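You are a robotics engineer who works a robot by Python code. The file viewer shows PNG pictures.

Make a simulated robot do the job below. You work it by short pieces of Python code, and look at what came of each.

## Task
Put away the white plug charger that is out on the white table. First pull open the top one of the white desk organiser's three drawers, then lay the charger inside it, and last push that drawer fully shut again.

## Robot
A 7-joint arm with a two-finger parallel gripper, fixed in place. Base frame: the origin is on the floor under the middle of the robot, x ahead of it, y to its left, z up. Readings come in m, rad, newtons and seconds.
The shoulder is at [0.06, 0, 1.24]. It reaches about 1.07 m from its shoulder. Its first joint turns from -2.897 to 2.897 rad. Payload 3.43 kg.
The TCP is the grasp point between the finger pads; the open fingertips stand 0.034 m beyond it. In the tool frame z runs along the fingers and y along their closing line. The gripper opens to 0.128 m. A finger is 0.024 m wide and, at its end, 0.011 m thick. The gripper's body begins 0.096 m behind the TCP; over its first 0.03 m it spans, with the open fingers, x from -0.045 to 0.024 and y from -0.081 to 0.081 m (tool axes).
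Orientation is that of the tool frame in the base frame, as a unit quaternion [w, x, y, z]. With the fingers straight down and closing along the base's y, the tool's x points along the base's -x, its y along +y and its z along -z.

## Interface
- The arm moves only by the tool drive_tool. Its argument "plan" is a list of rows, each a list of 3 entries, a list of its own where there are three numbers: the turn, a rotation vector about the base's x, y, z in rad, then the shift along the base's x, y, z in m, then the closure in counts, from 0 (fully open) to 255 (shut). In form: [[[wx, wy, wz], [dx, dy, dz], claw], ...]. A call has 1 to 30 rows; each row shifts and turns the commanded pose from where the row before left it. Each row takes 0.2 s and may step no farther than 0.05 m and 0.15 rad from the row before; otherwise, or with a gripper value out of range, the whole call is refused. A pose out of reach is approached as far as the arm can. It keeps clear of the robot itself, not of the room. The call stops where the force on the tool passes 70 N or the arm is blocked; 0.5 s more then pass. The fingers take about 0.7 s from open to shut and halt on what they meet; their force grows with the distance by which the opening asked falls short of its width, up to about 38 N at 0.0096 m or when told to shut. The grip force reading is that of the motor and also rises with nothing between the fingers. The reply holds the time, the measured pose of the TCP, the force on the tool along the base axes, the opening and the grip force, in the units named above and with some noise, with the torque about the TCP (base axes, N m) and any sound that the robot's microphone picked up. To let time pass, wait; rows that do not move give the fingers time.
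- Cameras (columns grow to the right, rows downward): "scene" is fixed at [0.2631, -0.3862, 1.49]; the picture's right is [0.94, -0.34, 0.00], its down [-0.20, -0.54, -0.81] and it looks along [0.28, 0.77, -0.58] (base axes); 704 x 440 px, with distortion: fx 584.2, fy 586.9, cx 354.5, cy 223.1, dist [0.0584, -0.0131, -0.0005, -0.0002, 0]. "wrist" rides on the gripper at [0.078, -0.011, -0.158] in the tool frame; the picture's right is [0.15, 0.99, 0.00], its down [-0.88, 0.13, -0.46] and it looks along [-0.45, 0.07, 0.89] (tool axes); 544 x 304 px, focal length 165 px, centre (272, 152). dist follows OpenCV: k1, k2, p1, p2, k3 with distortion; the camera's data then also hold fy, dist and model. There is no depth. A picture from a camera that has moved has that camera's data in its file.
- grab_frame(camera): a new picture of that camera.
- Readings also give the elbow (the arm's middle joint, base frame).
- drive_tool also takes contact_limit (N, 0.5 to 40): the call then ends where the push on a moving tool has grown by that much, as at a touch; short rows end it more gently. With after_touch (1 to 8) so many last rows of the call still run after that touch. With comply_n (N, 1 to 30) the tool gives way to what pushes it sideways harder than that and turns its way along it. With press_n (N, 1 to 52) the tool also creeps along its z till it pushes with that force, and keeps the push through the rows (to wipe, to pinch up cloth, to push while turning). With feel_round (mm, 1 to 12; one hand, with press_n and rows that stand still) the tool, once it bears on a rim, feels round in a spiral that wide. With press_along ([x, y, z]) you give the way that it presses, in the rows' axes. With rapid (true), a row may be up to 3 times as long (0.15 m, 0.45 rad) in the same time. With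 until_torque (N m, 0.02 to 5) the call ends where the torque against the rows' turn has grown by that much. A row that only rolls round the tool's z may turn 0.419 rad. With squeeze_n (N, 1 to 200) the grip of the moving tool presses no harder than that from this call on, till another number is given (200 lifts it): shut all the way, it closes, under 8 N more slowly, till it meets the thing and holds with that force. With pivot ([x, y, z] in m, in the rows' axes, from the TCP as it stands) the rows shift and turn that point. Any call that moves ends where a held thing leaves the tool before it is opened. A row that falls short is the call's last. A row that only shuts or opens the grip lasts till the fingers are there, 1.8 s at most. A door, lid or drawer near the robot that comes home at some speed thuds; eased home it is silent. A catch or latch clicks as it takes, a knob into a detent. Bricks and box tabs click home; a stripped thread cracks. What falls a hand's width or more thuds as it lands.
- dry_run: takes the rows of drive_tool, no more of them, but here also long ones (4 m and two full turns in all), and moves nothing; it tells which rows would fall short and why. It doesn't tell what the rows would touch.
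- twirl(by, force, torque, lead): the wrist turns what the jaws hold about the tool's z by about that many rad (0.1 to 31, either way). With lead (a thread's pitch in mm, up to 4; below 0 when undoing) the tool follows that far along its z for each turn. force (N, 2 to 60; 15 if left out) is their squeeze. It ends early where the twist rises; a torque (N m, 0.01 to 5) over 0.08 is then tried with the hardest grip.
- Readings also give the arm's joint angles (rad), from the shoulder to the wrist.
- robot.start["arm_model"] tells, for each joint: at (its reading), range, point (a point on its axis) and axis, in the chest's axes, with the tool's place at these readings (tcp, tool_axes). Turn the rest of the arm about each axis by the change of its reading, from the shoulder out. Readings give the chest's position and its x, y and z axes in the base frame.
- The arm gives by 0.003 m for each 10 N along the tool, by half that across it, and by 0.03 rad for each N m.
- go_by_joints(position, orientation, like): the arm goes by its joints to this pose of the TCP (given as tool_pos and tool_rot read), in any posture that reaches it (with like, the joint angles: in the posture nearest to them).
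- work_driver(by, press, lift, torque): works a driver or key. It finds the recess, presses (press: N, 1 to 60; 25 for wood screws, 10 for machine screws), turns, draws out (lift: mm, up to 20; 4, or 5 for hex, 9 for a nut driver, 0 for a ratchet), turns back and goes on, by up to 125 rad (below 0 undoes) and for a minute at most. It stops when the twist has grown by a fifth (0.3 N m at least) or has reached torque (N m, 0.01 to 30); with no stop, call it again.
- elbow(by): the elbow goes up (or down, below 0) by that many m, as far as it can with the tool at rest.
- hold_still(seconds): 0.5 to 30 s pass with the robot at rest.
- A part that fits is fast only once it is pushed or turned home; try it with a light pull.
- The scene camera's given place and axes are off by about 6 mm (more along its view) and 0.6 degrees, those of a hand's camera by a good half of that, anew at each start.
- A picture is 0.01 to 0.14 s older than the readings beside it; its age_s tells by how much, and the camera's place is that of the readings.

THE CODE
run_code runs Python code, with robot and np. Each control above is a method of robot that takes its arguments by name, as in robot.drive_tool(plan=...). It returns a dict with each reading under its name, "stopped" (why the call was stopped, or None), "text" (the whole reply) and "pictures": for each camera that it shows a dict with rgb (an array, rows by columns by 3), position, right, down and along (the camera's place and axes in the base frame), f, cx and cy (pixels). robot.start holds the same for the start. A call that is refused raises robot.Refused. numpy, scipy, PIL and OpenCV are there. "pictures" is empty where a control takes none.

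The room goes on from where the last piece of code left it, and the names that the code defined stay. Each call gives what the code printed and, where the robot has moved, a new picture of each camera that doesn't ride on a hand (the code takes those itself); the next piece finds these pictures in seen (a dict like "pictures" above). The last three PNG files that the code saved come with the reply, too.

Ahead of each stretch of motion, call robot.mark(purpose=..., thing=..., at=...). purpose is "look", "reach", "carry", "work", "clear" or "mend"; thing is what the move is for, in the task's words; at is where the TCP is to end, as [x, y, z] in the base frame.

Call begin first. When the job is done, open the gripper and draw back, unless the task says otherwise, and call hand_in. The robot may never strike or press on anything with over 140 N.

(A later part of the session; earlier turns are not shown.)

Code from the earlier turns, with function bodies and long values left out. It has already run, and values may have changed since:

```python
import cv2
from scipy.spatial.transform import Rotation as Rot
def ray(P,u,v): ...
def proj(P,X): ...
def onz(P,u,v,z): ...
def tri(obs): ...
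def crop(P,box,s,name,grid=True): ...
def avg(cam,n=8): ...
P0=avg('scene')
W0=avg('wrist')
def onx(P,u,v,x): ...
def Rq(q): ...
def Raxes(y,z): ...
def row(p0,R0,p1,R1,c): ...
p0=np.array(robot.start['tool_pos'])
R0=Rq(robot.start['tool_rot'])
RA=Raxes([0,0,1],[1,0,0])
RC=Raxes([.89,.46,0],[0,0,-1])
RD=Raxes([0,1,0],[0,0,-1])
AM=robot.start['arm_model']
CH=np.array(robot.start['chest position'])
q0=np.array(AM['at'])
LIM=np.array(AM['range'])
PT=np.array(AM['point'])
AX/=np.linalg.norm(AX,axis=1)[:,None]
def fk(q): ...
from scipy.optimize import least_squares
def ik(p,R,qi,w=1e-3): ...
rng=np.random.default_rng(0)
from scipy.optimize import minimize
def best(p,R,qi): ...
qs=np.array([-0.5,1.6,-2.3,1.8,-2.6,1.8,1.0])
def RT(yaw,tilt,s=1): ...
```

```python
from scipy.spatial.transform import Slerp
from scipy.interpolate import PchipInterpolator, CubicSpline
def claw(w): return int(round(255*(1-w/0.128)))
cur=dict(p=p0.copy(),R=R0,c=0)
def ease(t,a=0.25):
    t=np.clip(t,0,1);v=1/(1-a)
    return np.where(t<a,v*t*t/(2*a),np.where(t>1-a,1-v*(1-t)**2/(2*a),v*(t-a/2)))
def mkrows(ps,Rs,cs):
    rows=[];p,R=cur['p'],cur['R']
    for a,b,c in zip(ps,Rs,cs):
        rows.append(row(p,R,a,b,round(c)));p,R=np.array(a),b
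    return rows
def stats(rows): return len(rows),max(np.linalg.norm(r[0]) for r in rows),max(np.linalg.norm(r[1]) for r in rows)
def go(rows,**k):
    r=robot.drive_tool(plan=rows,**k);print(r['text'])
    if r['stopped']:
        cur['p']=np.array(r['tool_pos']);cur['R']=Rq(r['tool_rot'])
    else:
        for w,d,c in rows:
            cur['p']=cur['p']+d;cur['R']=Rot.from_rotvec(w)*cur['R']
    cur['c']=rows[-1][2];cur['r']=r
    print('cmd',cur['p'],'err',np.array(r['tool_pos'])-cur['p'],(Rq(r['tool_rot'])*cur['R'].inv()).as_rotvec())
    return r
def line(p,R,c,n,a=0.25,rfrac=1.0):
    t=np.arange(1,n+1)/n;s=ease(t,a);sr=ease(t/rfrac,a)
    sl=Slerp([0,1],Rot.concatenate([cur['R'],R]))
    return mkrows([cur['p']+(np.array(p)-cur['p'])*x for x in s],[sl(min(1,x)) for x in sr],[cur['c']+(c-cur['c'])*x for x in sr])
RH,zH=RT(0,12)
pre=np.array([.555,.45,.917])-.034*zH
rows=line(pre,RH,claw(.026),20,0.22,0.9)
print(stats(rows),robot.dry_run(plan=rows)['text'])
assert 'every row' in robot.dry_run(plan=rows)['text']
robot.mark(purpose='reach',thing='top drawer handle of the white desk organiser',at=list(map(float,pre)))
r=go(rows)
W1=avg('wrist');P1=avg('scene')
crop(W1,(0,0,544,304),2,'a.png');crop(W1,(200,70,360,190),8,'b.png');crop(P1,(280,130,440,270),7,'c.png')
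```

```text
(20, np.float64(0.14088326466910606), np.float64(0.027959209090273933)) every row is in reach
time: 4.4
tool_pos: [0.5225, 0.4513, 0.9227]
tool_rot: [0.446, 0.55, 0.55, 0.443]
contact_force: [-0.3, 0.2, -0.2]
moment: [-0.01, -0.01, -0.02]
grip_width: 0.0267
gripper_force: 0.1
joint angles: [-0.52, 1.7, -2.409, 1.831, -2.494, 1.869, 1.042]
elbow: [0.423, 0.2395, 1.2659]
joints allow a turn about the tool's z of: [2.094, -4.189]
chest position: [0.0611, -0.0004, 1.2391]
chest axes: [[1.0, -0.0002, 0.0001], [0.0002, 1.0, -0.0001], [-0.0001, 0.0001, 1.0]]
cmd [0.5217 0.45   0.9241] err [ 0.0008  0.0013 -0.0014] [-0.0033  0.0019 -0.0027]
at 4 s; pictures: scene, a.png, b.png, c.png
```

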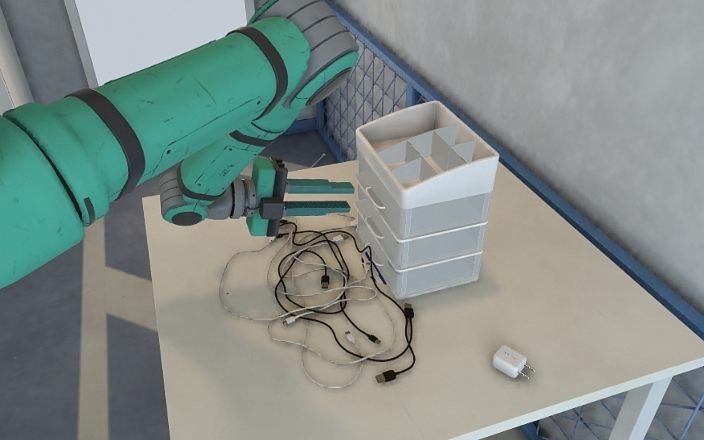

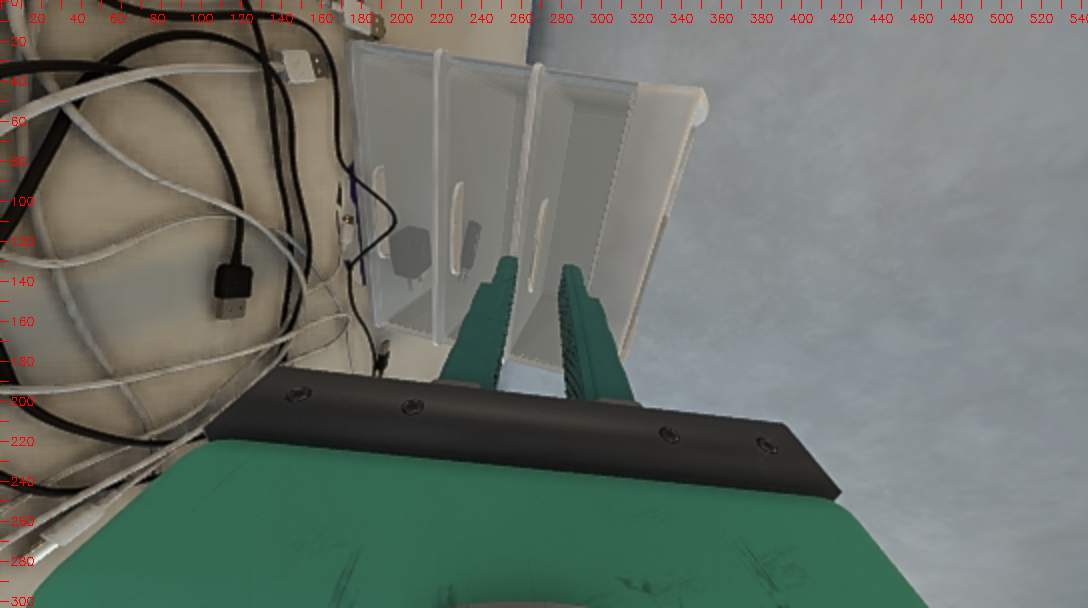

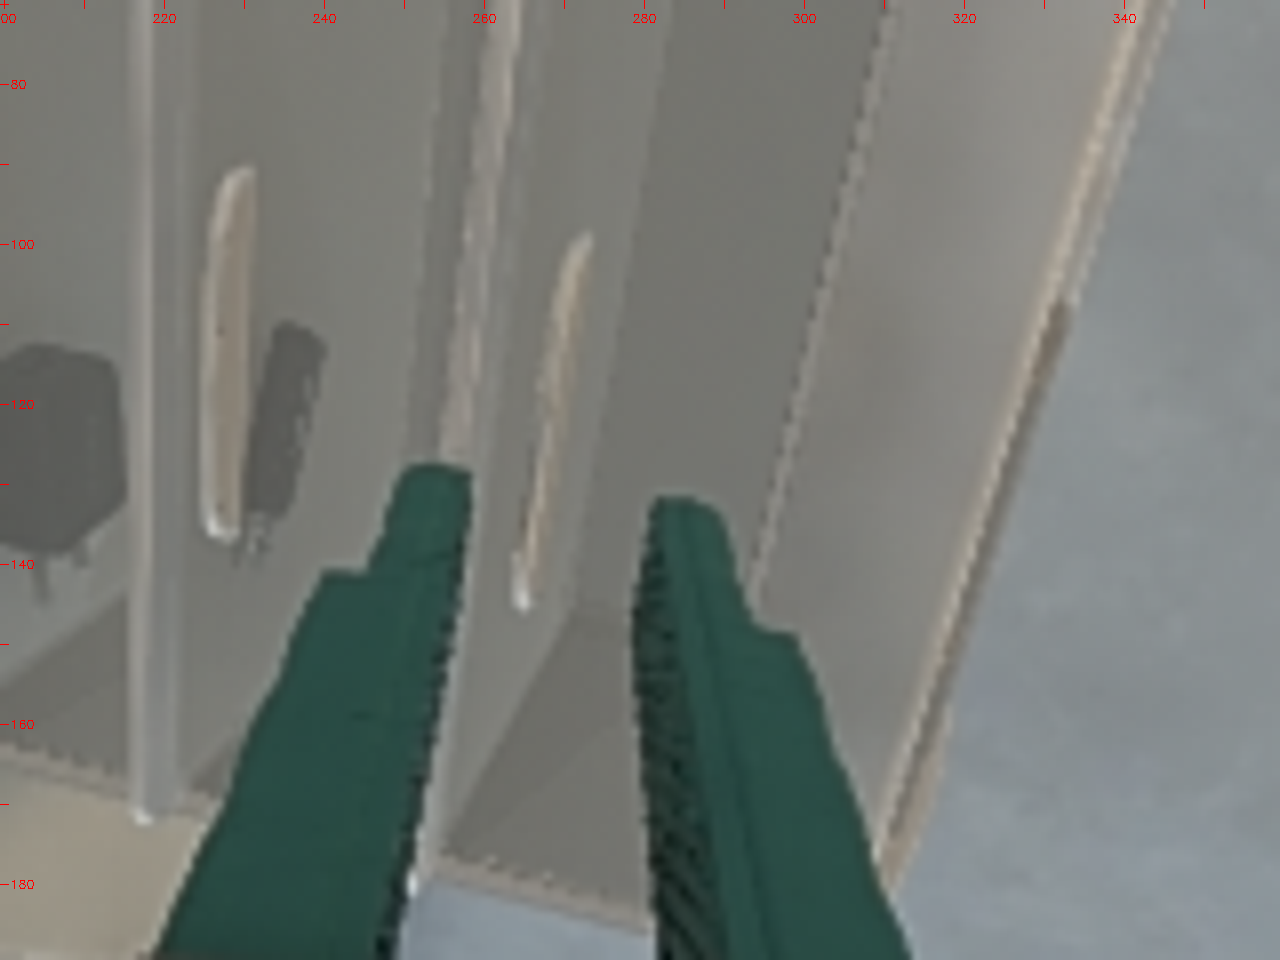

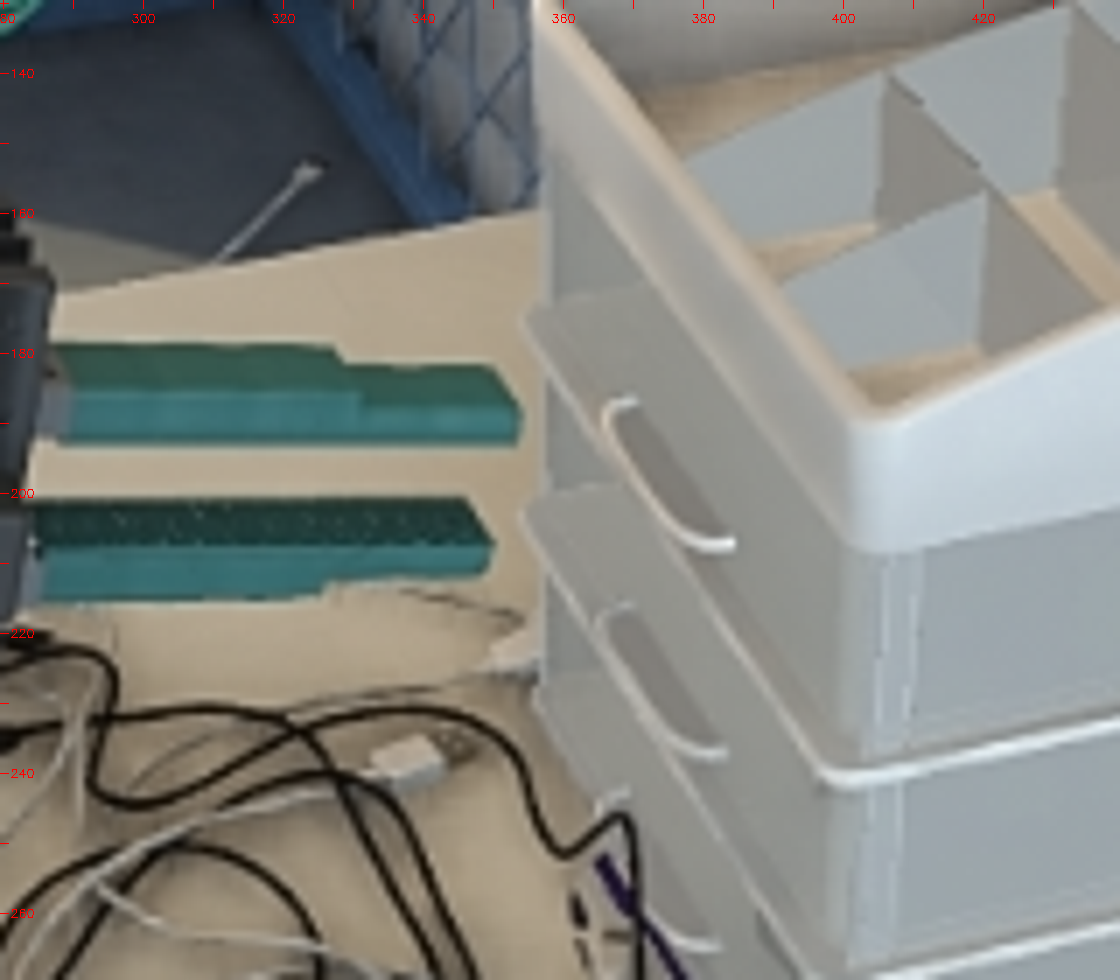

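```python
def pose(n=10):
    rs=[robot.grab_frame(camera='wrist') for i in range(n)]
    return rs
rs=pose(2);print(rs[0]['text'])
tp=np.array(r['tool_pos']);tR=Rq(r['tool_rot']);tp1,tR1=tp,tR
for x in (-.012,.012):
    for y in (-.0133,.0133):
        X=tp+tR.apply([x,y,.034]);print(x,y,X,proj(P1,X),proj(W1,X))
for x in (-.012,.012):
    for y in (-.064,.064):
        X=p0+R0.apply([x,y,.034]);print(x,y,proj(W0,X))
print(tR.inv().apply(W1['position']-tp),R0.inv().apply(W0['position']-p0))
print('hL',tri([(P1,370.3,186.7),(W1,272.7,98.7)]))
print('hR',tri([(P1,380,207.4),(W1,264.5,145.3)]))
print('h2L',tri([(P1,369.8,216),(W1,230.3,90.7)]))
print('usb',tri([(P1,325,279),(W1,116.5,139.5)]), tri([(W0,231.6,181.5),(W1,116.5,139.5)]))
print('loop',tri([(P1,368.5,246),(W1,197.5,109)]))
print('shelf R',tri([(P1,396.5,269.5),(W1,217.3,172)]),tri([(P1,397.5,240),(W1,251,180)]))
print('shelf L',tri([(P1,354.3,203),(W1,219.5,25)]),tri([(P1,354.3,175.3),(W1,268.5,32.5)]))
crop(W1,(160,10,370,200),6,'a.png')
```

```text
taken
-0.012 -0.0133 [0.5529 0.4392 0.9026] [[349.255  207.3873]] [[260.1759 144.484 ]]
-0.012 0.0133 [0.5585 0.4392 0.9286] [[352.1204 194.5702]] [[280.6162 147.2553]]
0.012 -0.0133 [0.553  0.4632 0.9025] [[344.9093 200.5249]] [[262.4404 126.6977]]
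0.012 0.0133 [0.5586 0.4632 0.9285] [[347.6689 187.8412]] [[283.9497 129.7699]]
-0.012 -0.064 [[220.3338 138.9987]]
-0.012 0.064 [[319.441  152.2856]]
0.012 -0.064 [[220.4284 120.4743]]
0.012 0.064 [[324.7796 135.2311]]
[ 0.0764 -0.0109 -0.1586] [ 0.0759 -0.0114 -0.1571]
hL (array([0.6129, 0.4893, 0.9011]), [0.0026, 0.0026])
hR (array([0.6033, 0.4174, 0.9012]), [0.003, 0.003])
h2L (array([0.6124, 0.4889, 0.8346]), [0.0023, 0.0023])
usb (array([0.4987, 0.4322, 0.7534]), [0.002, 0.002]) (array([0.5112, 0.4219, 0.7342]), [0.0015, 0.0015])
loop (array([0.5967, 0.4552, 0.789 ]), [0.0027, 0.0027])
shelf R (array([0.605 , 0.3399, 0.8178]), [0.0028, 0.0028]) (array([0.6051, 0.3406, 0.8838]), [0.0017, 0.0017])
shelf L (array([0.6087, 0.5673, 0.8178]), [0.0018, 0.0018]) (array([0.6091, 0.5672, 0.8838]), [0.0021, 0.0021])
at 4 s; pictures: a.png
```

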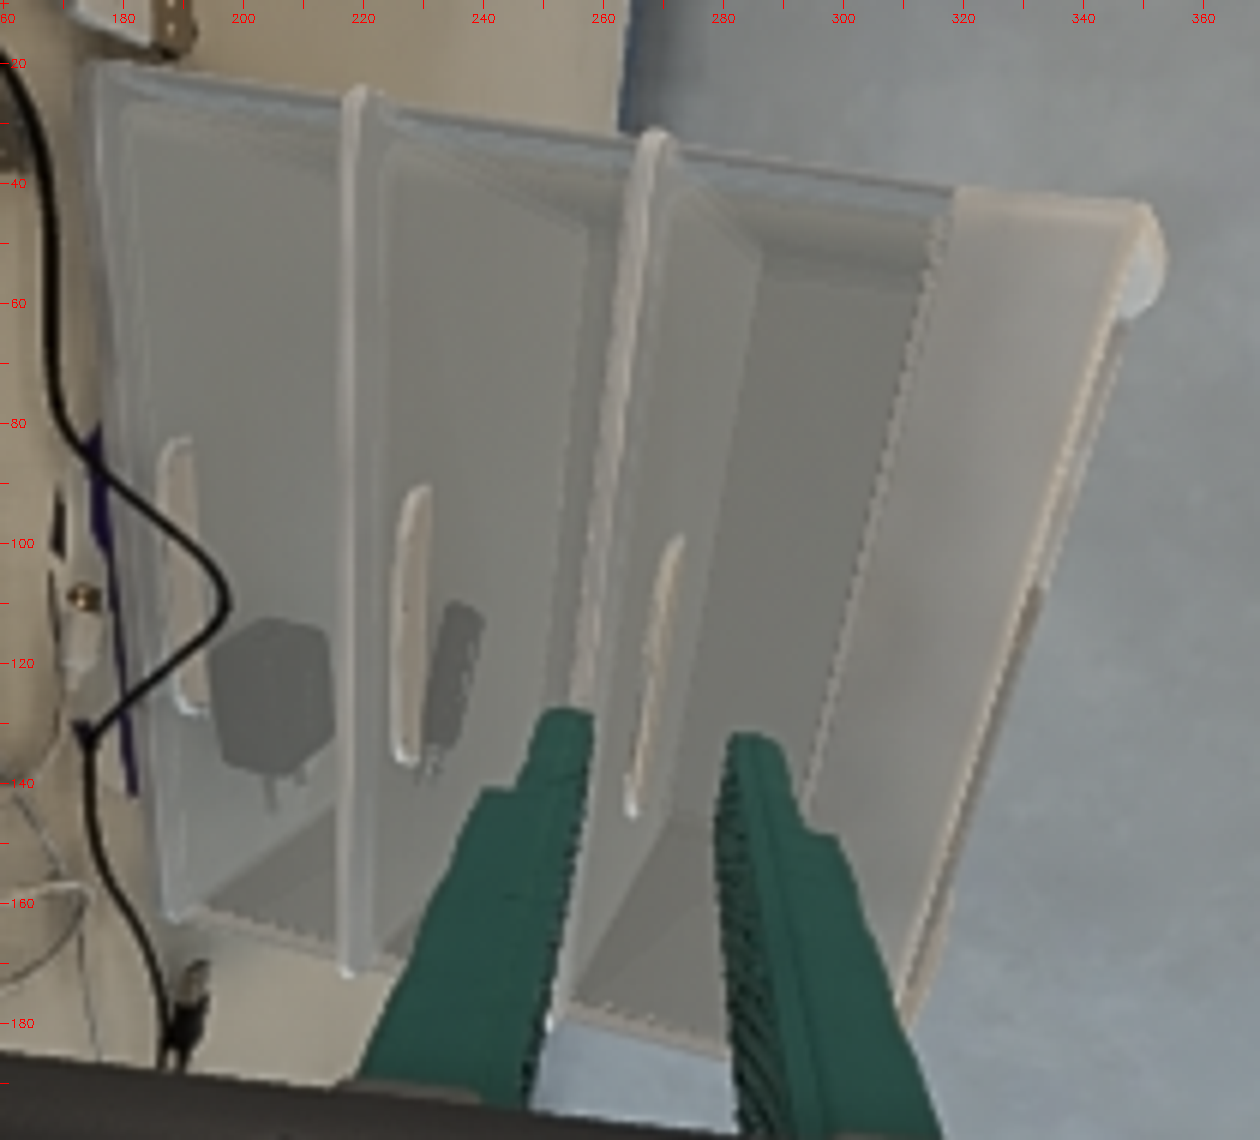

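```python
def corr(P,d):
    M=np.stack([P['right'],P['down'],P['along']],1)
    Q=dict(P);Q['position']=P['position']+M@d[:3]
    M2=M@Rot.from_rotvec(d[3:6]).as_matrix()
    Q['right'],Q['down'],Q['along']=M2.T
    Q['cx']=P['cx']-.5;Q['cy']=P['cy']-.5
    return Q
known=[]
g=.0140
for (x,y),uv in {(-.011,-g):(350.2,207.3),(.011,-g):(345.8,200.7),(-.011,g):(353.2,193)}.items(): known.append((P1,tp1+tR1.apply([x,y,.034]),uv))
for (x,y),uv in {(.011,-g):(258.5,128),(.011,g):(281,131.5),(-.011,g):(278.3,146.5)}.items(): known.append((W1,tp1+tR1.apply([x,y,.034]),uv))
for (x,y),uv in {(.011,-.0645):(216.7,122),(-.011,-.0645):(217.2,139.5),(.011,.0645):(320.8,137.3),(-.011,.0645):(316.6,152.5)}.items(): known.append((W0,p0+R0.apply([x,y,.034]),uv))
tracks=dict(hL=[(P1,370.3,186.7),(W1,272.7,98.7)],hR=[(P1,380,207.4),(W1,264.5,145.3)],h2L=[(P1,369.8,216),(W1,230.3,90.7)],
 usb=[(P1,325,279),(W1,116.5,139.5),(W0,231.6,181.5)],loop=[(P1,368.5,246),(W1,197.5,109)],
 s1R=[(P1,396.5,269.5),(W1,217.3,172)],s2R=[(P1,397.5,240),(W1,251,180)],s1L=[(P1,354.3,203),(W1,219.5,25)],s2L=[(P1,354.3,175.3),(W1,268.5,32.5)],
 tc=[(P0,142,197.5),(W0,359.5,122.8)])
def BA():
    names=list(tracks);X0=np.array([tri(tracks[n])[0] for n in names])
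    def f(x):
        C=lambda P:corr(P,x[:6] if 'dist' in P else x[6:12])
        res=[x[:3]/np.array([.005,.005,.01]),x[3:6]/.008,x[6:9]/.003,x[9:12]/.005]
        for P,X,uv in known: res.append((proj(C(P),X)[0]-uv)/.8)
        for n,X in zip(names,x[12:].reshape(-1,3)):
            for P,u,v in tracks[n]: res.append((proj(C(P),X)[0]-[u,v])/.8)
        return np.concatenate(res)
    s=least_squares(f,np.r_[np.zeros(12),X0.ravel()],x_scale=.005,loss='soft_l1')
    print(s.x[:6],s.x[6:12],s.cost)
    for n,X in zip(names,s.x[12:].reshape(-1,3)): print(n,X)
    return s.x[:6],s.x[6:12]
dS,dW=BA()
C=lambda P:corr(P,dS if 'dist' in P else dW)
print([onz(C(P1),u,v,.904)[:2] for u,v in [(370.5,186.7),(367,187.5),(365.8,190),(367,194),(370,199),(373,203),(377,206.5),(380,207.4),(384.3,207.2)]])
print(onx(C(W1),268,120,.597),onx(C(W1),266,135,.597))
```

```text
[-0.0007  0.0006 -0.0002  0.0008 -0.0019 -0.0011] [ 0.003  -0.0015 -0.0014 -0.0005  0.0023 -0.0014] 3.298587816462136
hL [0.6113 0.4901 0.9032]
hR [0.6021 0.4181 0.9033]
h2L [0.6112 0.4896 0.8367]
usb [0.4986 0.4323 0.7541]
loop [0.596  0.4557 0.7908]
s1R [0.6044 0.3398 0.8202]
s2R [0.6042 0.3409 0.8862]
s1L [0.6073 0.5679 0.8202]
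s2L [0.6071 0.5677 0.8861]
tc [0.1896 0.8454 0.7548]
[array([0.6113, 0.4891]), array([0.604 , 0.4887]), array([0.5988, 0.4812]), array([0.596 , 0.4675]), array([0.5951, 0.4498]), array([0.5955, 0.4356]), array([0.5981, 0.4225]), array([0.6021, 0.418 ]), array([0.6096, 0.416 ])]
[0.597  0.4616 0.9035] [0.597  0.4379 0.9039]
at 4 s; pictures: none, as the robot has not moved
```

```python
tgt=np.array([.6040,.4517,.9034])-.034*zH
rows=line(tgt,RH,claw(.0145),7,0.3,0.8)
robot.mark(purpose='reach',thing='top drawer handle of the white desk organiser',at=list(map(float,tgt)))
r=go(rows,contact_limit=2.0)
W2=avg('wrist');P2=avg('scene')
crop(W2,(210,80,330,190),9,'b.png');crop(P2,(320,150,420,250),9,'c.png')
```

```text
time: 7.5
tool_pos: [0.57, 0.4534, 0.9099]
tool_rot: [0.444, 0.55, 0.548, 0.446]
contact_force: [-0.7, 0.6, -0.6]
moment: [0.01, 0.01, 0.0]
grip_width: 0.0138
gripper_force: 0.0
joint angles: [-0.489, 1.686, -2.443, 1.735, -2.545, 1.773, 1.014]
elbow: [0.4325, 0.2297, 1.2603]
joints allow a turn about the tool's z of: [2.269, -4.014]
chest position: [0.0611, 0.0005, 1.2397]
chest axes: [[1.0, 0.0034, -0.0004], [-0.0034, 1.0, 0.0002], [0.0004, -0.0002, 1.0]]
stopped in row 7: the force on the tool changed by as much as was asked; the commanded pose now lies on the row's line, as far along as the tool got
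cmd [0.57   0.4534 0.9099] err [0. 0. 0.] [0. 0. 0.]
at 7 s; pictures: scene, b.png, c.png
```

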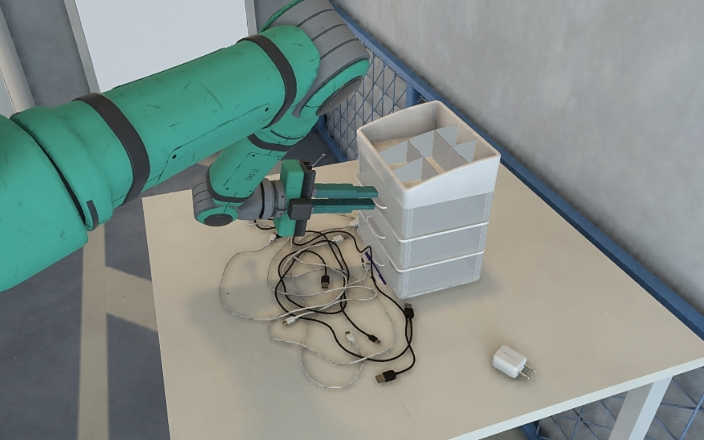

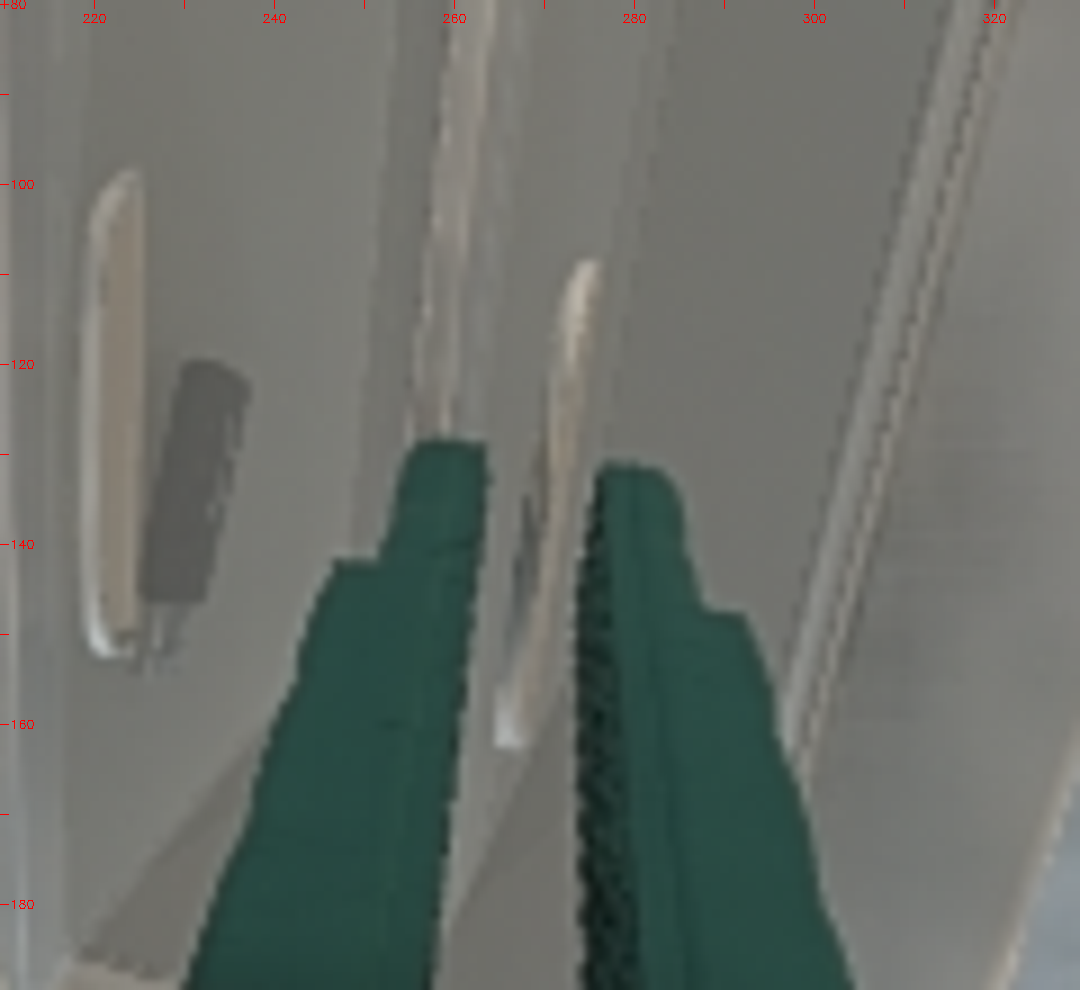

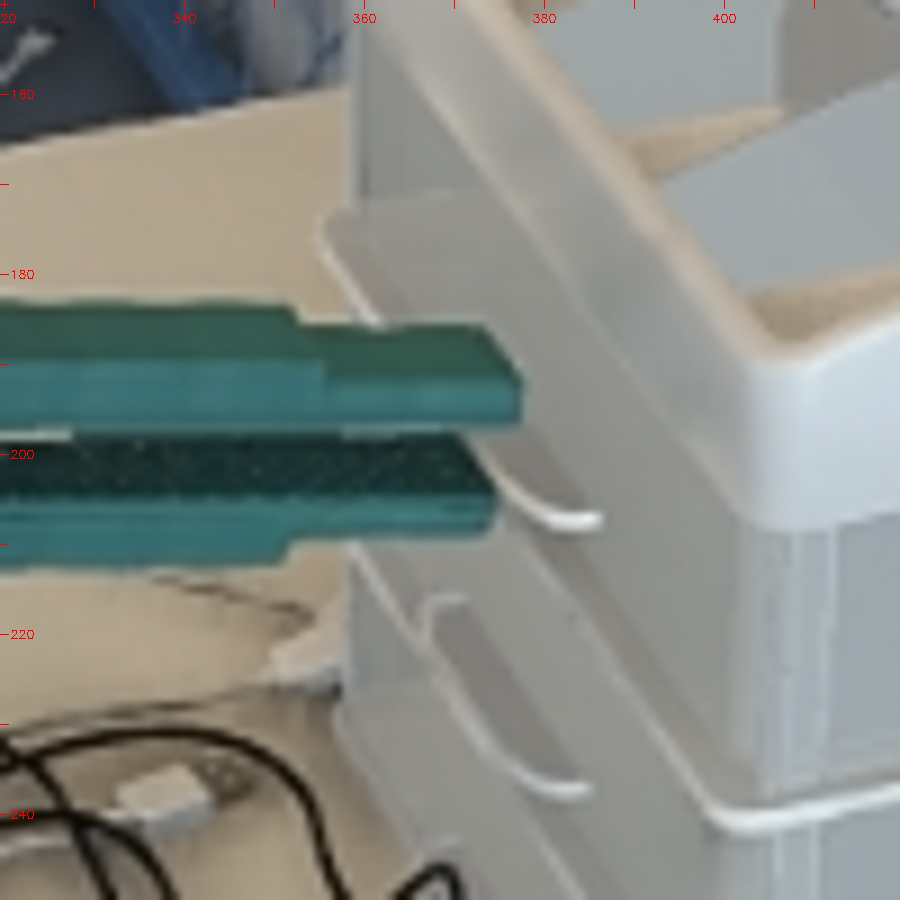

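```python
def shift(A,B,u,v,h=7,s=6):
    a=cv2.resize(cv2.cvtColor(A['rgb'][v-h:v+h,u-h:u+h],cv2.COLOR_RGB2GRAY),None,fx=10,fy=10,interpolation=cv2.INTER_CUBIC)
    b=cv2.resize(cv2.cvtColor(B['rgb'][v-h-s:v+h+s,u-h-s:u+h+s],cv2.COLOR_RGB2GRAY),None,fx=10,fy=10,interpolation=cv2.INTER_CUBIC)
    m=cv2.matchTemplate(b,a,cv2.TM_CCOEFF_NORMED);_,sc,_,l=cv2.minMaxLoc(m)
    return np.array(l)/10-s,round(sc,2)
FE=dict(baseFR=(399,295),baseBR=(476,278),s1FR=(399,270),s1BR=(480,251),s2FR=(400,240),s2BR=(485,222),topFR=(404,189),topBR=(496,155),topFL=(359,130),topBL=(436,103),h1=(382,207),h2=(380,237),h3=(380,263),charger=(514,368),usb=(385,377))
for n,(u,v) in FE.items(): print(n,shift(P1,P2,u,v))
crop(P2,(345,90,510,310),6,'a.png')
crop(W2,(130,0,400,220),5,'b.png')
tp2=np.array(r['tool_pos']);tR2=Rq(r['tool_rot'])
print('hR',tri([(C(P2),382,207.4),(C(W2),266,162)]))
print('h2L',tri([(C(P2),371,216),(C(W2),224.3,98.7)]))
print('h2R',tri([(C(P2),381,237),(C(W2),222,152)]))
for y in (-.018,-.007,.007,.018): print(y,tp2+tR2.apply([0,y,.034]))
```

```text
baseFR (array([0.7, 0.5]), 0.92)
baseBR (array([ 1.4, -0.3]), 0.98)
s1FR (array([1.4, 0. ]), 0.97)
s1BR (array([ 1.4, -0.2]), 0.97)
s2FR (array([1.8, 0. ]), 0.99)
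s2BR (array([ 1.2, -0.1]), 0.98)
topFR (array([ 1.7, -0.1]), 0.99)
topBR (array([ 1.4, -0.2]), 0.99)
topFL (array([1. , 0.1]), 0.96)
topBL (array([1., 0.]), 0.99)
h1 (array([1.5, 0. ]), 0.95)
h2 (array([1.2, 0.1]), 0.9)
h3 (array([ 0.2, -0.1]), 0.9)
charger (array([0., 0.]), 1.0)
usb (array([0., 0.]), 1.0)
hR (array([0.6057, 0.4173, 0.9037]), [0.0001, 0.0001])
h2L (array([0.6137, 0.4892, 0.8368]), [0.0006, 0.0006])
h2R (array([0.6055, 0.4166, 0.8385]), [0.0005, 0.0005])
-0.018 [0.5995 0.4535 0.8853]
-0.007 [0.6018 0.4534 0.896 ]
0.007 [0.6047 0.4534 0.9097]
0.018 [0.607  0.4533 0.9205]
at 7 s; pictures: a.png, b.png
```

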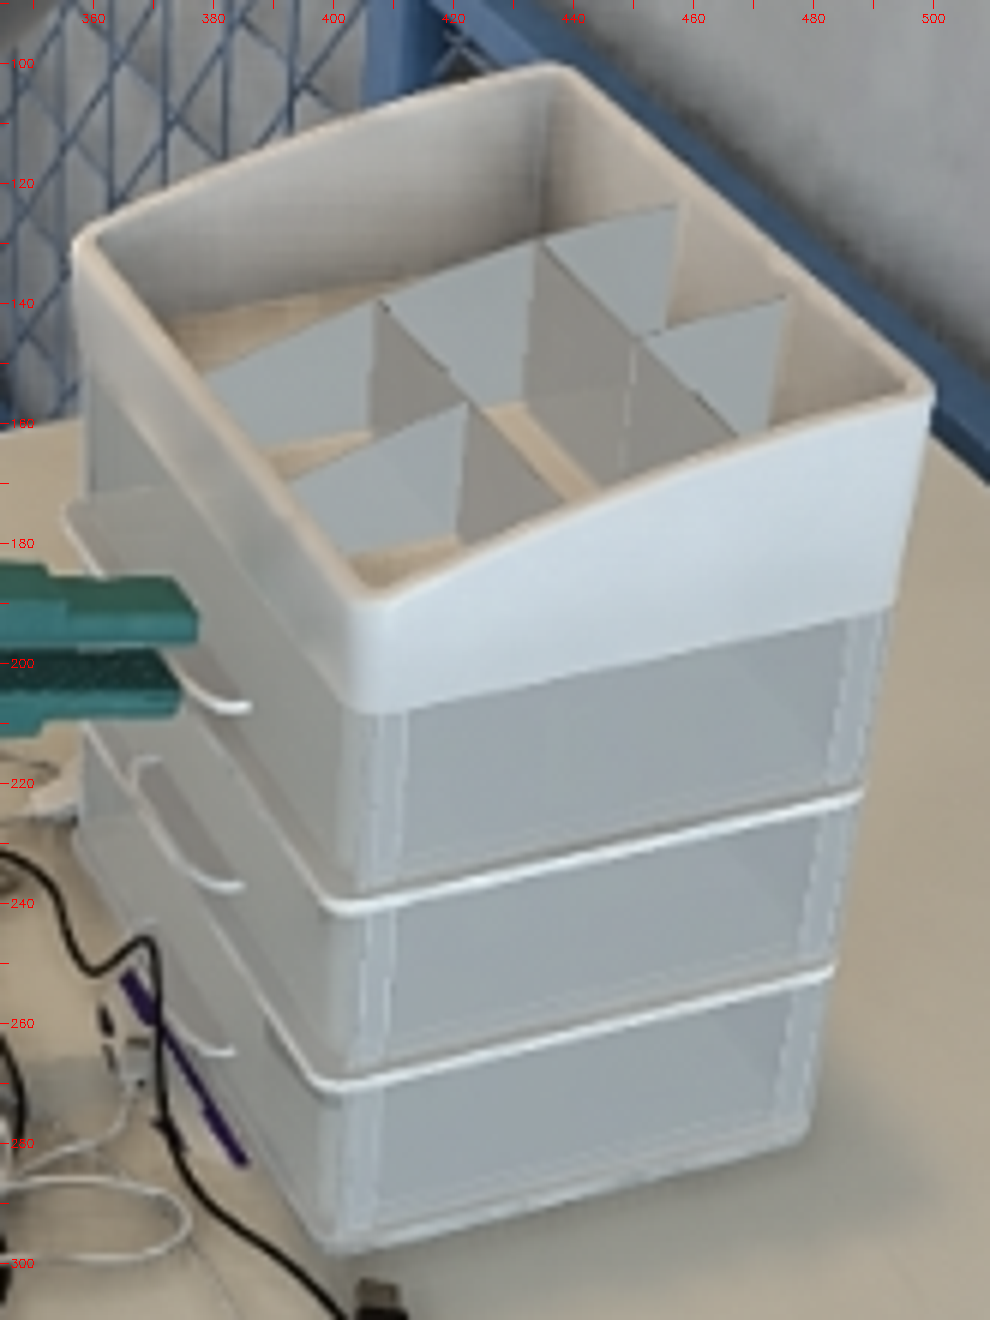

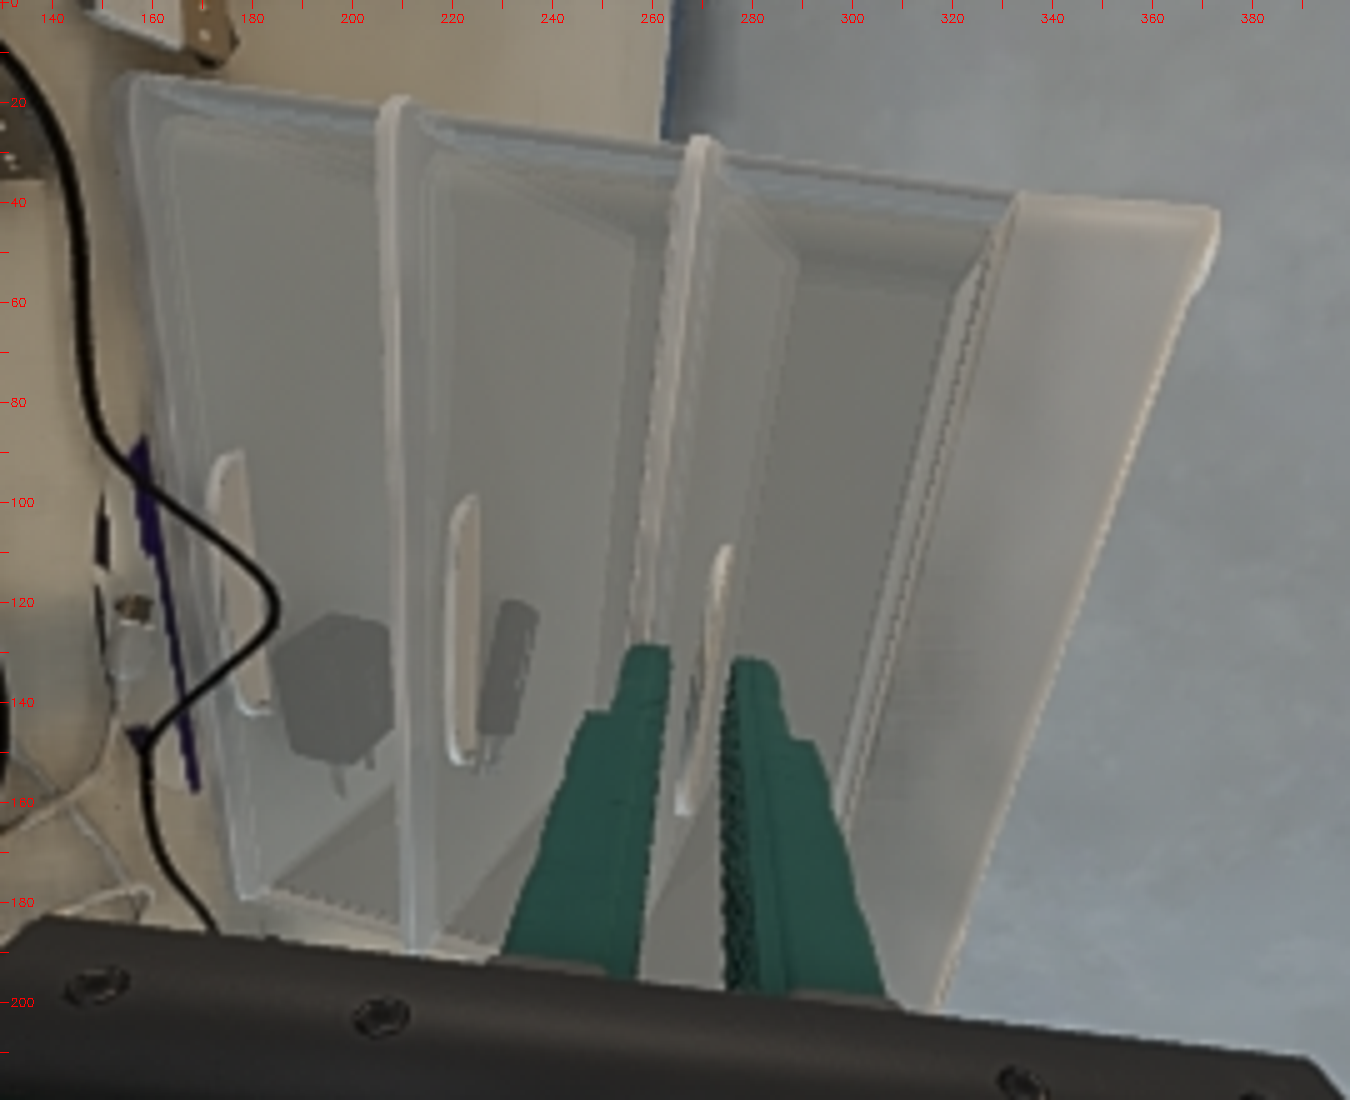

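```python
cur['p']=np.array([.5700,.4517,.9107]);cur['R']=RH
Z=[0,0,0]
rows=[[Z,[0,0,.001],claw(.0085)],[Z,[.0005,0,0],claw(.0085)],[Z,[.0015,0,0],claw(.0085)],[Z,Z,255]]
robot.mark(purpose='reach',thing='top drawer handle of the white desk organiser',at=[.572,.4517,.9117])
r=go(rows,squeeze_n=14)
W3=avg('wrist');P3=avg('scene')
for n,(u,v) in FE.items(): print(n,shift(P2,P3,u,v))
crop(W3,(210,80,330,190),9,'b.png');crop(P3,(320,150,420,250),9,'c.png')
```

```text
time: 9.1
tool_pos: [0.5723, 0.4515, 0.9094]
tool_rot: [0.446, 0.549, 0.547, 0.447]
contact_force: [-0.9, 0.0, 1.4]
moment: [-0.07, -0.2, -0.03]
grip_width: 0.0037
gripper_force: 26.3
joint angles: [-0.489, 1.686, -2.447, 1.733, -2.55, 1.77, 1.011]
elbow: [0.4317, 0.2274, 1.2579]
joints allow a turn about the tool's z of: [2.269, -4.014]
chest position: [0.0597, 0.0004, 1.239]
chest axes: [[1.0, 0.0003, 0.0001], [-0.0003, 1.0, -0.0001], [-0.0001, 0.0001, 1.0]]
cmd [0.572  0.4517 0.9117] err [ 0.0003 -0.0002 -0.0023] [ 0.0029 -0.006  -0.0013]
baseFR (array([0., 0.]), 1.0)
baseBR (array([0., 0.]), 1.0)
s1FR (array([0., 0.]), 1.0)
s1BR (array([0., 0.]), 1.0)
s2FR (array([0., 0.]), 1.0)
s2BR (array([0., 0.]), 1.0)
topFR (array([0., 0.]), 1.0)
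topBR (array([0., 0.]), 1.0)
topFL (array([0., 0.]), 1.0)
topBL (array([0., 0.]), 1.0)
h1 (array([0.1, 0. ]), 0.98)
h2 (array([0.1, 0. ]), 1.0)
h3 (array([ 0. , -0.1]), 0.99)
charger (array([0., 0.]), 1.0)
usb (array([0., 0.]), 1.0)
at 9 s; pictures: scene, b.png, c.png
```

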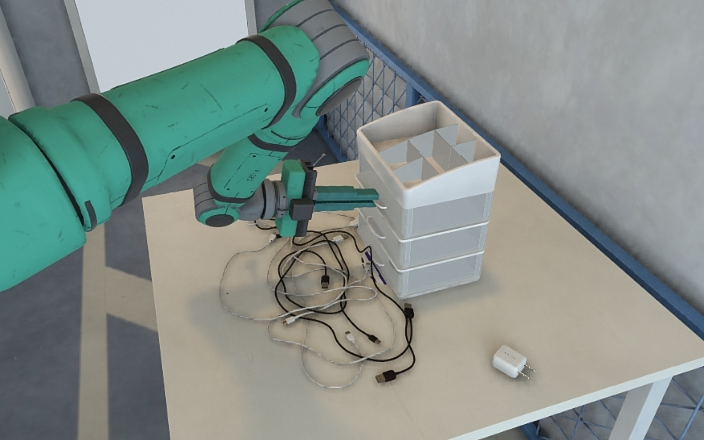

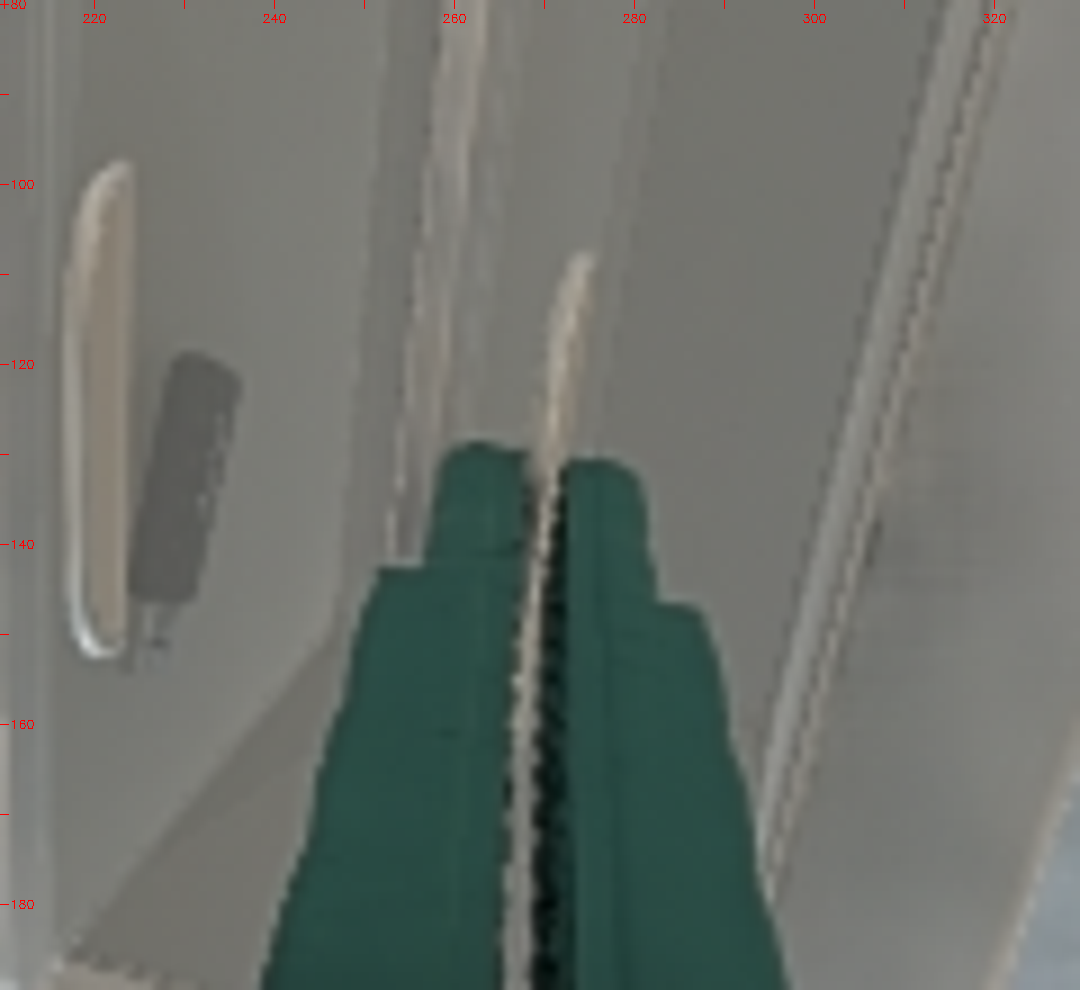

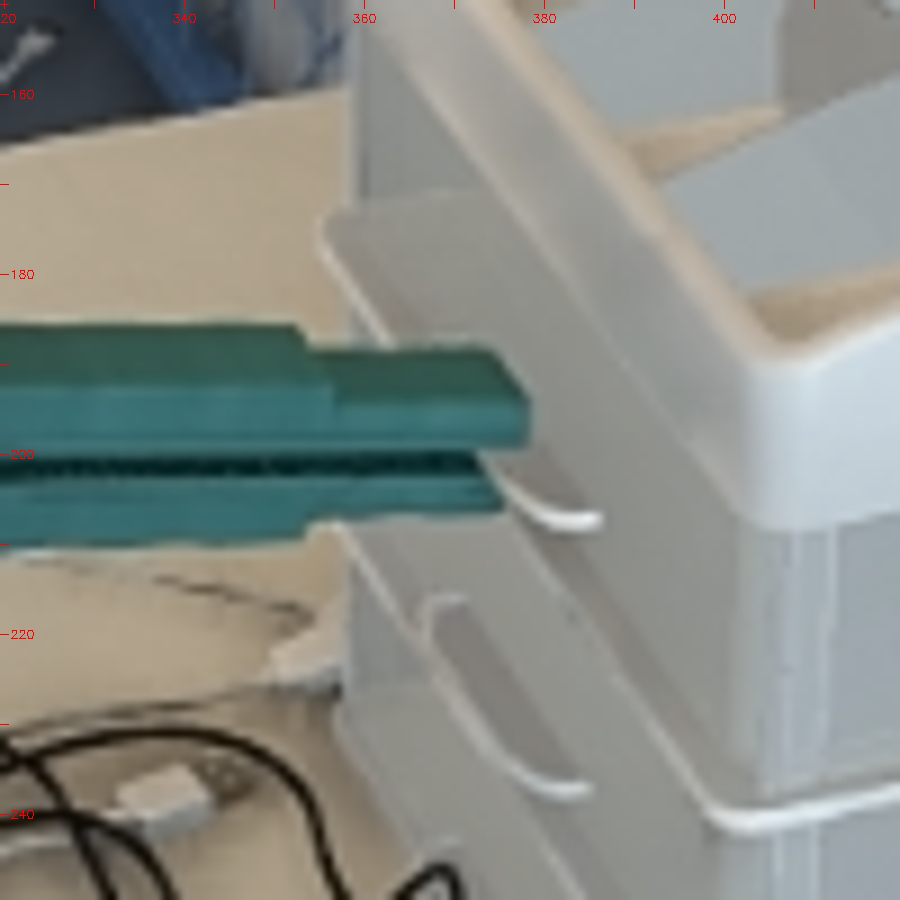

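```python
out=np.array([-1,.008,0]);pg=cur['p'].copy()
robot.mark(purpose='work',thing='top drawer of the white desk organiser (pull open)',at=list(map(float,pg+out*.108)))
rows=[[Z,list(out*d),255] for d in (.002,.003,.005,.005,.005,.005)]
r=go(rows,contact_limit=7)
P4=avg('scene')
for n,(u,v) in FE.items(): print(n,shift(P3,P4,u,v))
crop(P4,(320,90,510,310),5,'c.png')
```

```text
time: 10.8
tool_pos: [0.5468, 0.4521, 0.9096]
tool_rot: [0.447, 0.55, 0.547, 0.446]
contact_force: [0.3, -1.1, 0.9]
moment: [-0.04, -0.12, -0.02]
grip_width: 0.004
gripper_force: 16.6
joint angles: [-0.51, 1.677, -2.431, 1.768, -2.532, 1.826, 1.03]
elbow: [0.4306, 0.2366, 1.257]
joints allow a turn about the tool's z of: [2.269, -4.014]
chest position: [0.0602, 0.0003, 1.239]
chest axes: [[1.0, -0.0002, 0.0001], [0.0002, 1.0, 0.0], [-0.0001, 0.0, 1.0]]
cmd [0.547  0.4519 0.9117] err [-0.0002  0.0002 -0.0021] [ 0.0016 -0.0051 -0.0042]
baseFR (array([-0.2, -0.2]), 0.98)
baseBR (array([-0.1,  0. ]), 0.99)
s1FR (array([-0.1,  0. ]), 0.99)
s1BR (array([-0.2,  0. ]), 0.99)
s2FR (array([ 0. , -0.1]), 0.94)
s2BR (array([-0.1,  0. ]), 0.99)
topFR (array([-0.1,  0. ]), 1.0)
topBR (array([-0.2, -0.1]), 1.0)
topFL (array([ 0. , -0.1]), 1.0)
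topBL (array([0., 0.]), 1.0)
h1 (array([6. , 3.6]), 0.21)
h2 (array([ 0. , -0.1]), 0.91)
h3 (array([0., 0.]), 0.99)
charger (array([0., 0.]), 1.0)
usb (array([0., 0.]), 1.0)
at 11 s; pictures: scene, c.png
```

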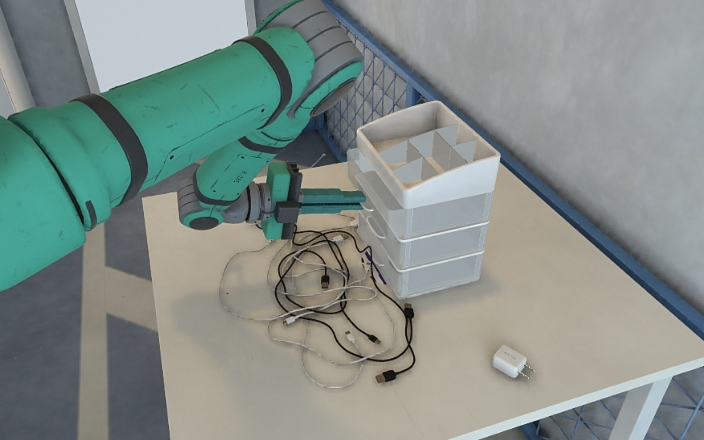

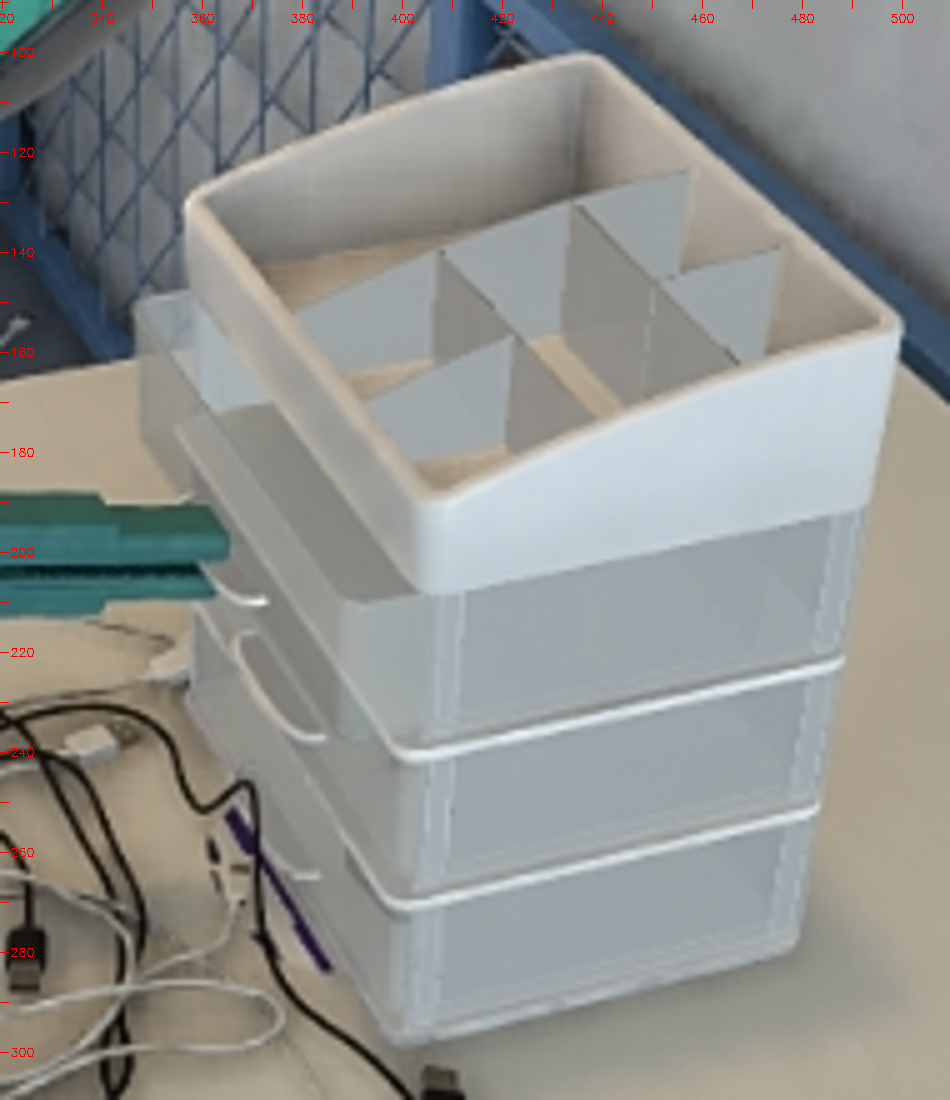

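```python
out=np.array([-1,.0,0])
rows=[[Z,list(out*d),255] for d in [.003]+[.005]*15+[.003]]
print(robot.dry_run(plan=rows)['text'])
r=go(rows,contact_limit=2.2)
P5=avg('scene');W5=avg('wrist')
for n,(u,v) in FE.items(): print(n,shift(P3,P5,u,v))
crop(P5,(280,90,510,310),5,'c.png');crop(W5,(0,0,544,304),2,'a.png')
```

```text
every row is in reach
time: 14.6
tool_pos: [0.4667, 0.4513, 0.9095]
tool_rot: [0.447, 0.549, 0.547, 0.446]
contact_force: [0.1, -0.8, 0.0]
moment: [-0.06, -0.09, 0.0]
grip_width: 0.004
gripper_force: 15.8
joint angles: [-0.578, 1.641, -2.379, 1.868, -2.471, 1.991, 1.094]
elbow: [0.4099, 0.2617, 1.242]
joints allow a turn about the tool's z of: [1.92, -4.189]
chest position: [0.0601, 0.0004, 1.239]
chest axes: [[1.0, 0.0001, 0.0001], [-0.0001, 1.0, -0.0001], [-0.0001, 0.0001, 1.0]]
cmd [0.466  0.4519 0.9117] err [ 0.0007 -0.0006 -0.0022] [ 0.0007 -0.006  -0.0031]
baseFR (array([-0.2, -0.1]), 0.93)
baseBR (array([-0.9,  0.2]), 0.99)
s1FR (array([-0.6,  0.2]), 0.98)
s1BR (array([-0.7,  0.1]), 0.98)
s2FR (array([-0.6,  0.3]), 0.93)
s2BR (array([-0.6,  0.1]), 0.99)
topFR (array([-0.8,  0.4]), 0.98)
topBR (array([-0.8,  0.1]), 0.99)
topFL (array([-0.7,  0.1]), 0.97)
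topBL (array([-0.9,  0.1]), 0.99)
h1 (array([5.3, 6. ]), 0.24)
h2 (array([-0.7,  0.1]), 0.74)
h3 (array([0.1, 0.5]), 0.89)
charger (array([0., 0.]), 1.0)
usb (array([0., 0.]), 1.0)
at 15 s; pictures: scene, c.png, a.png
```

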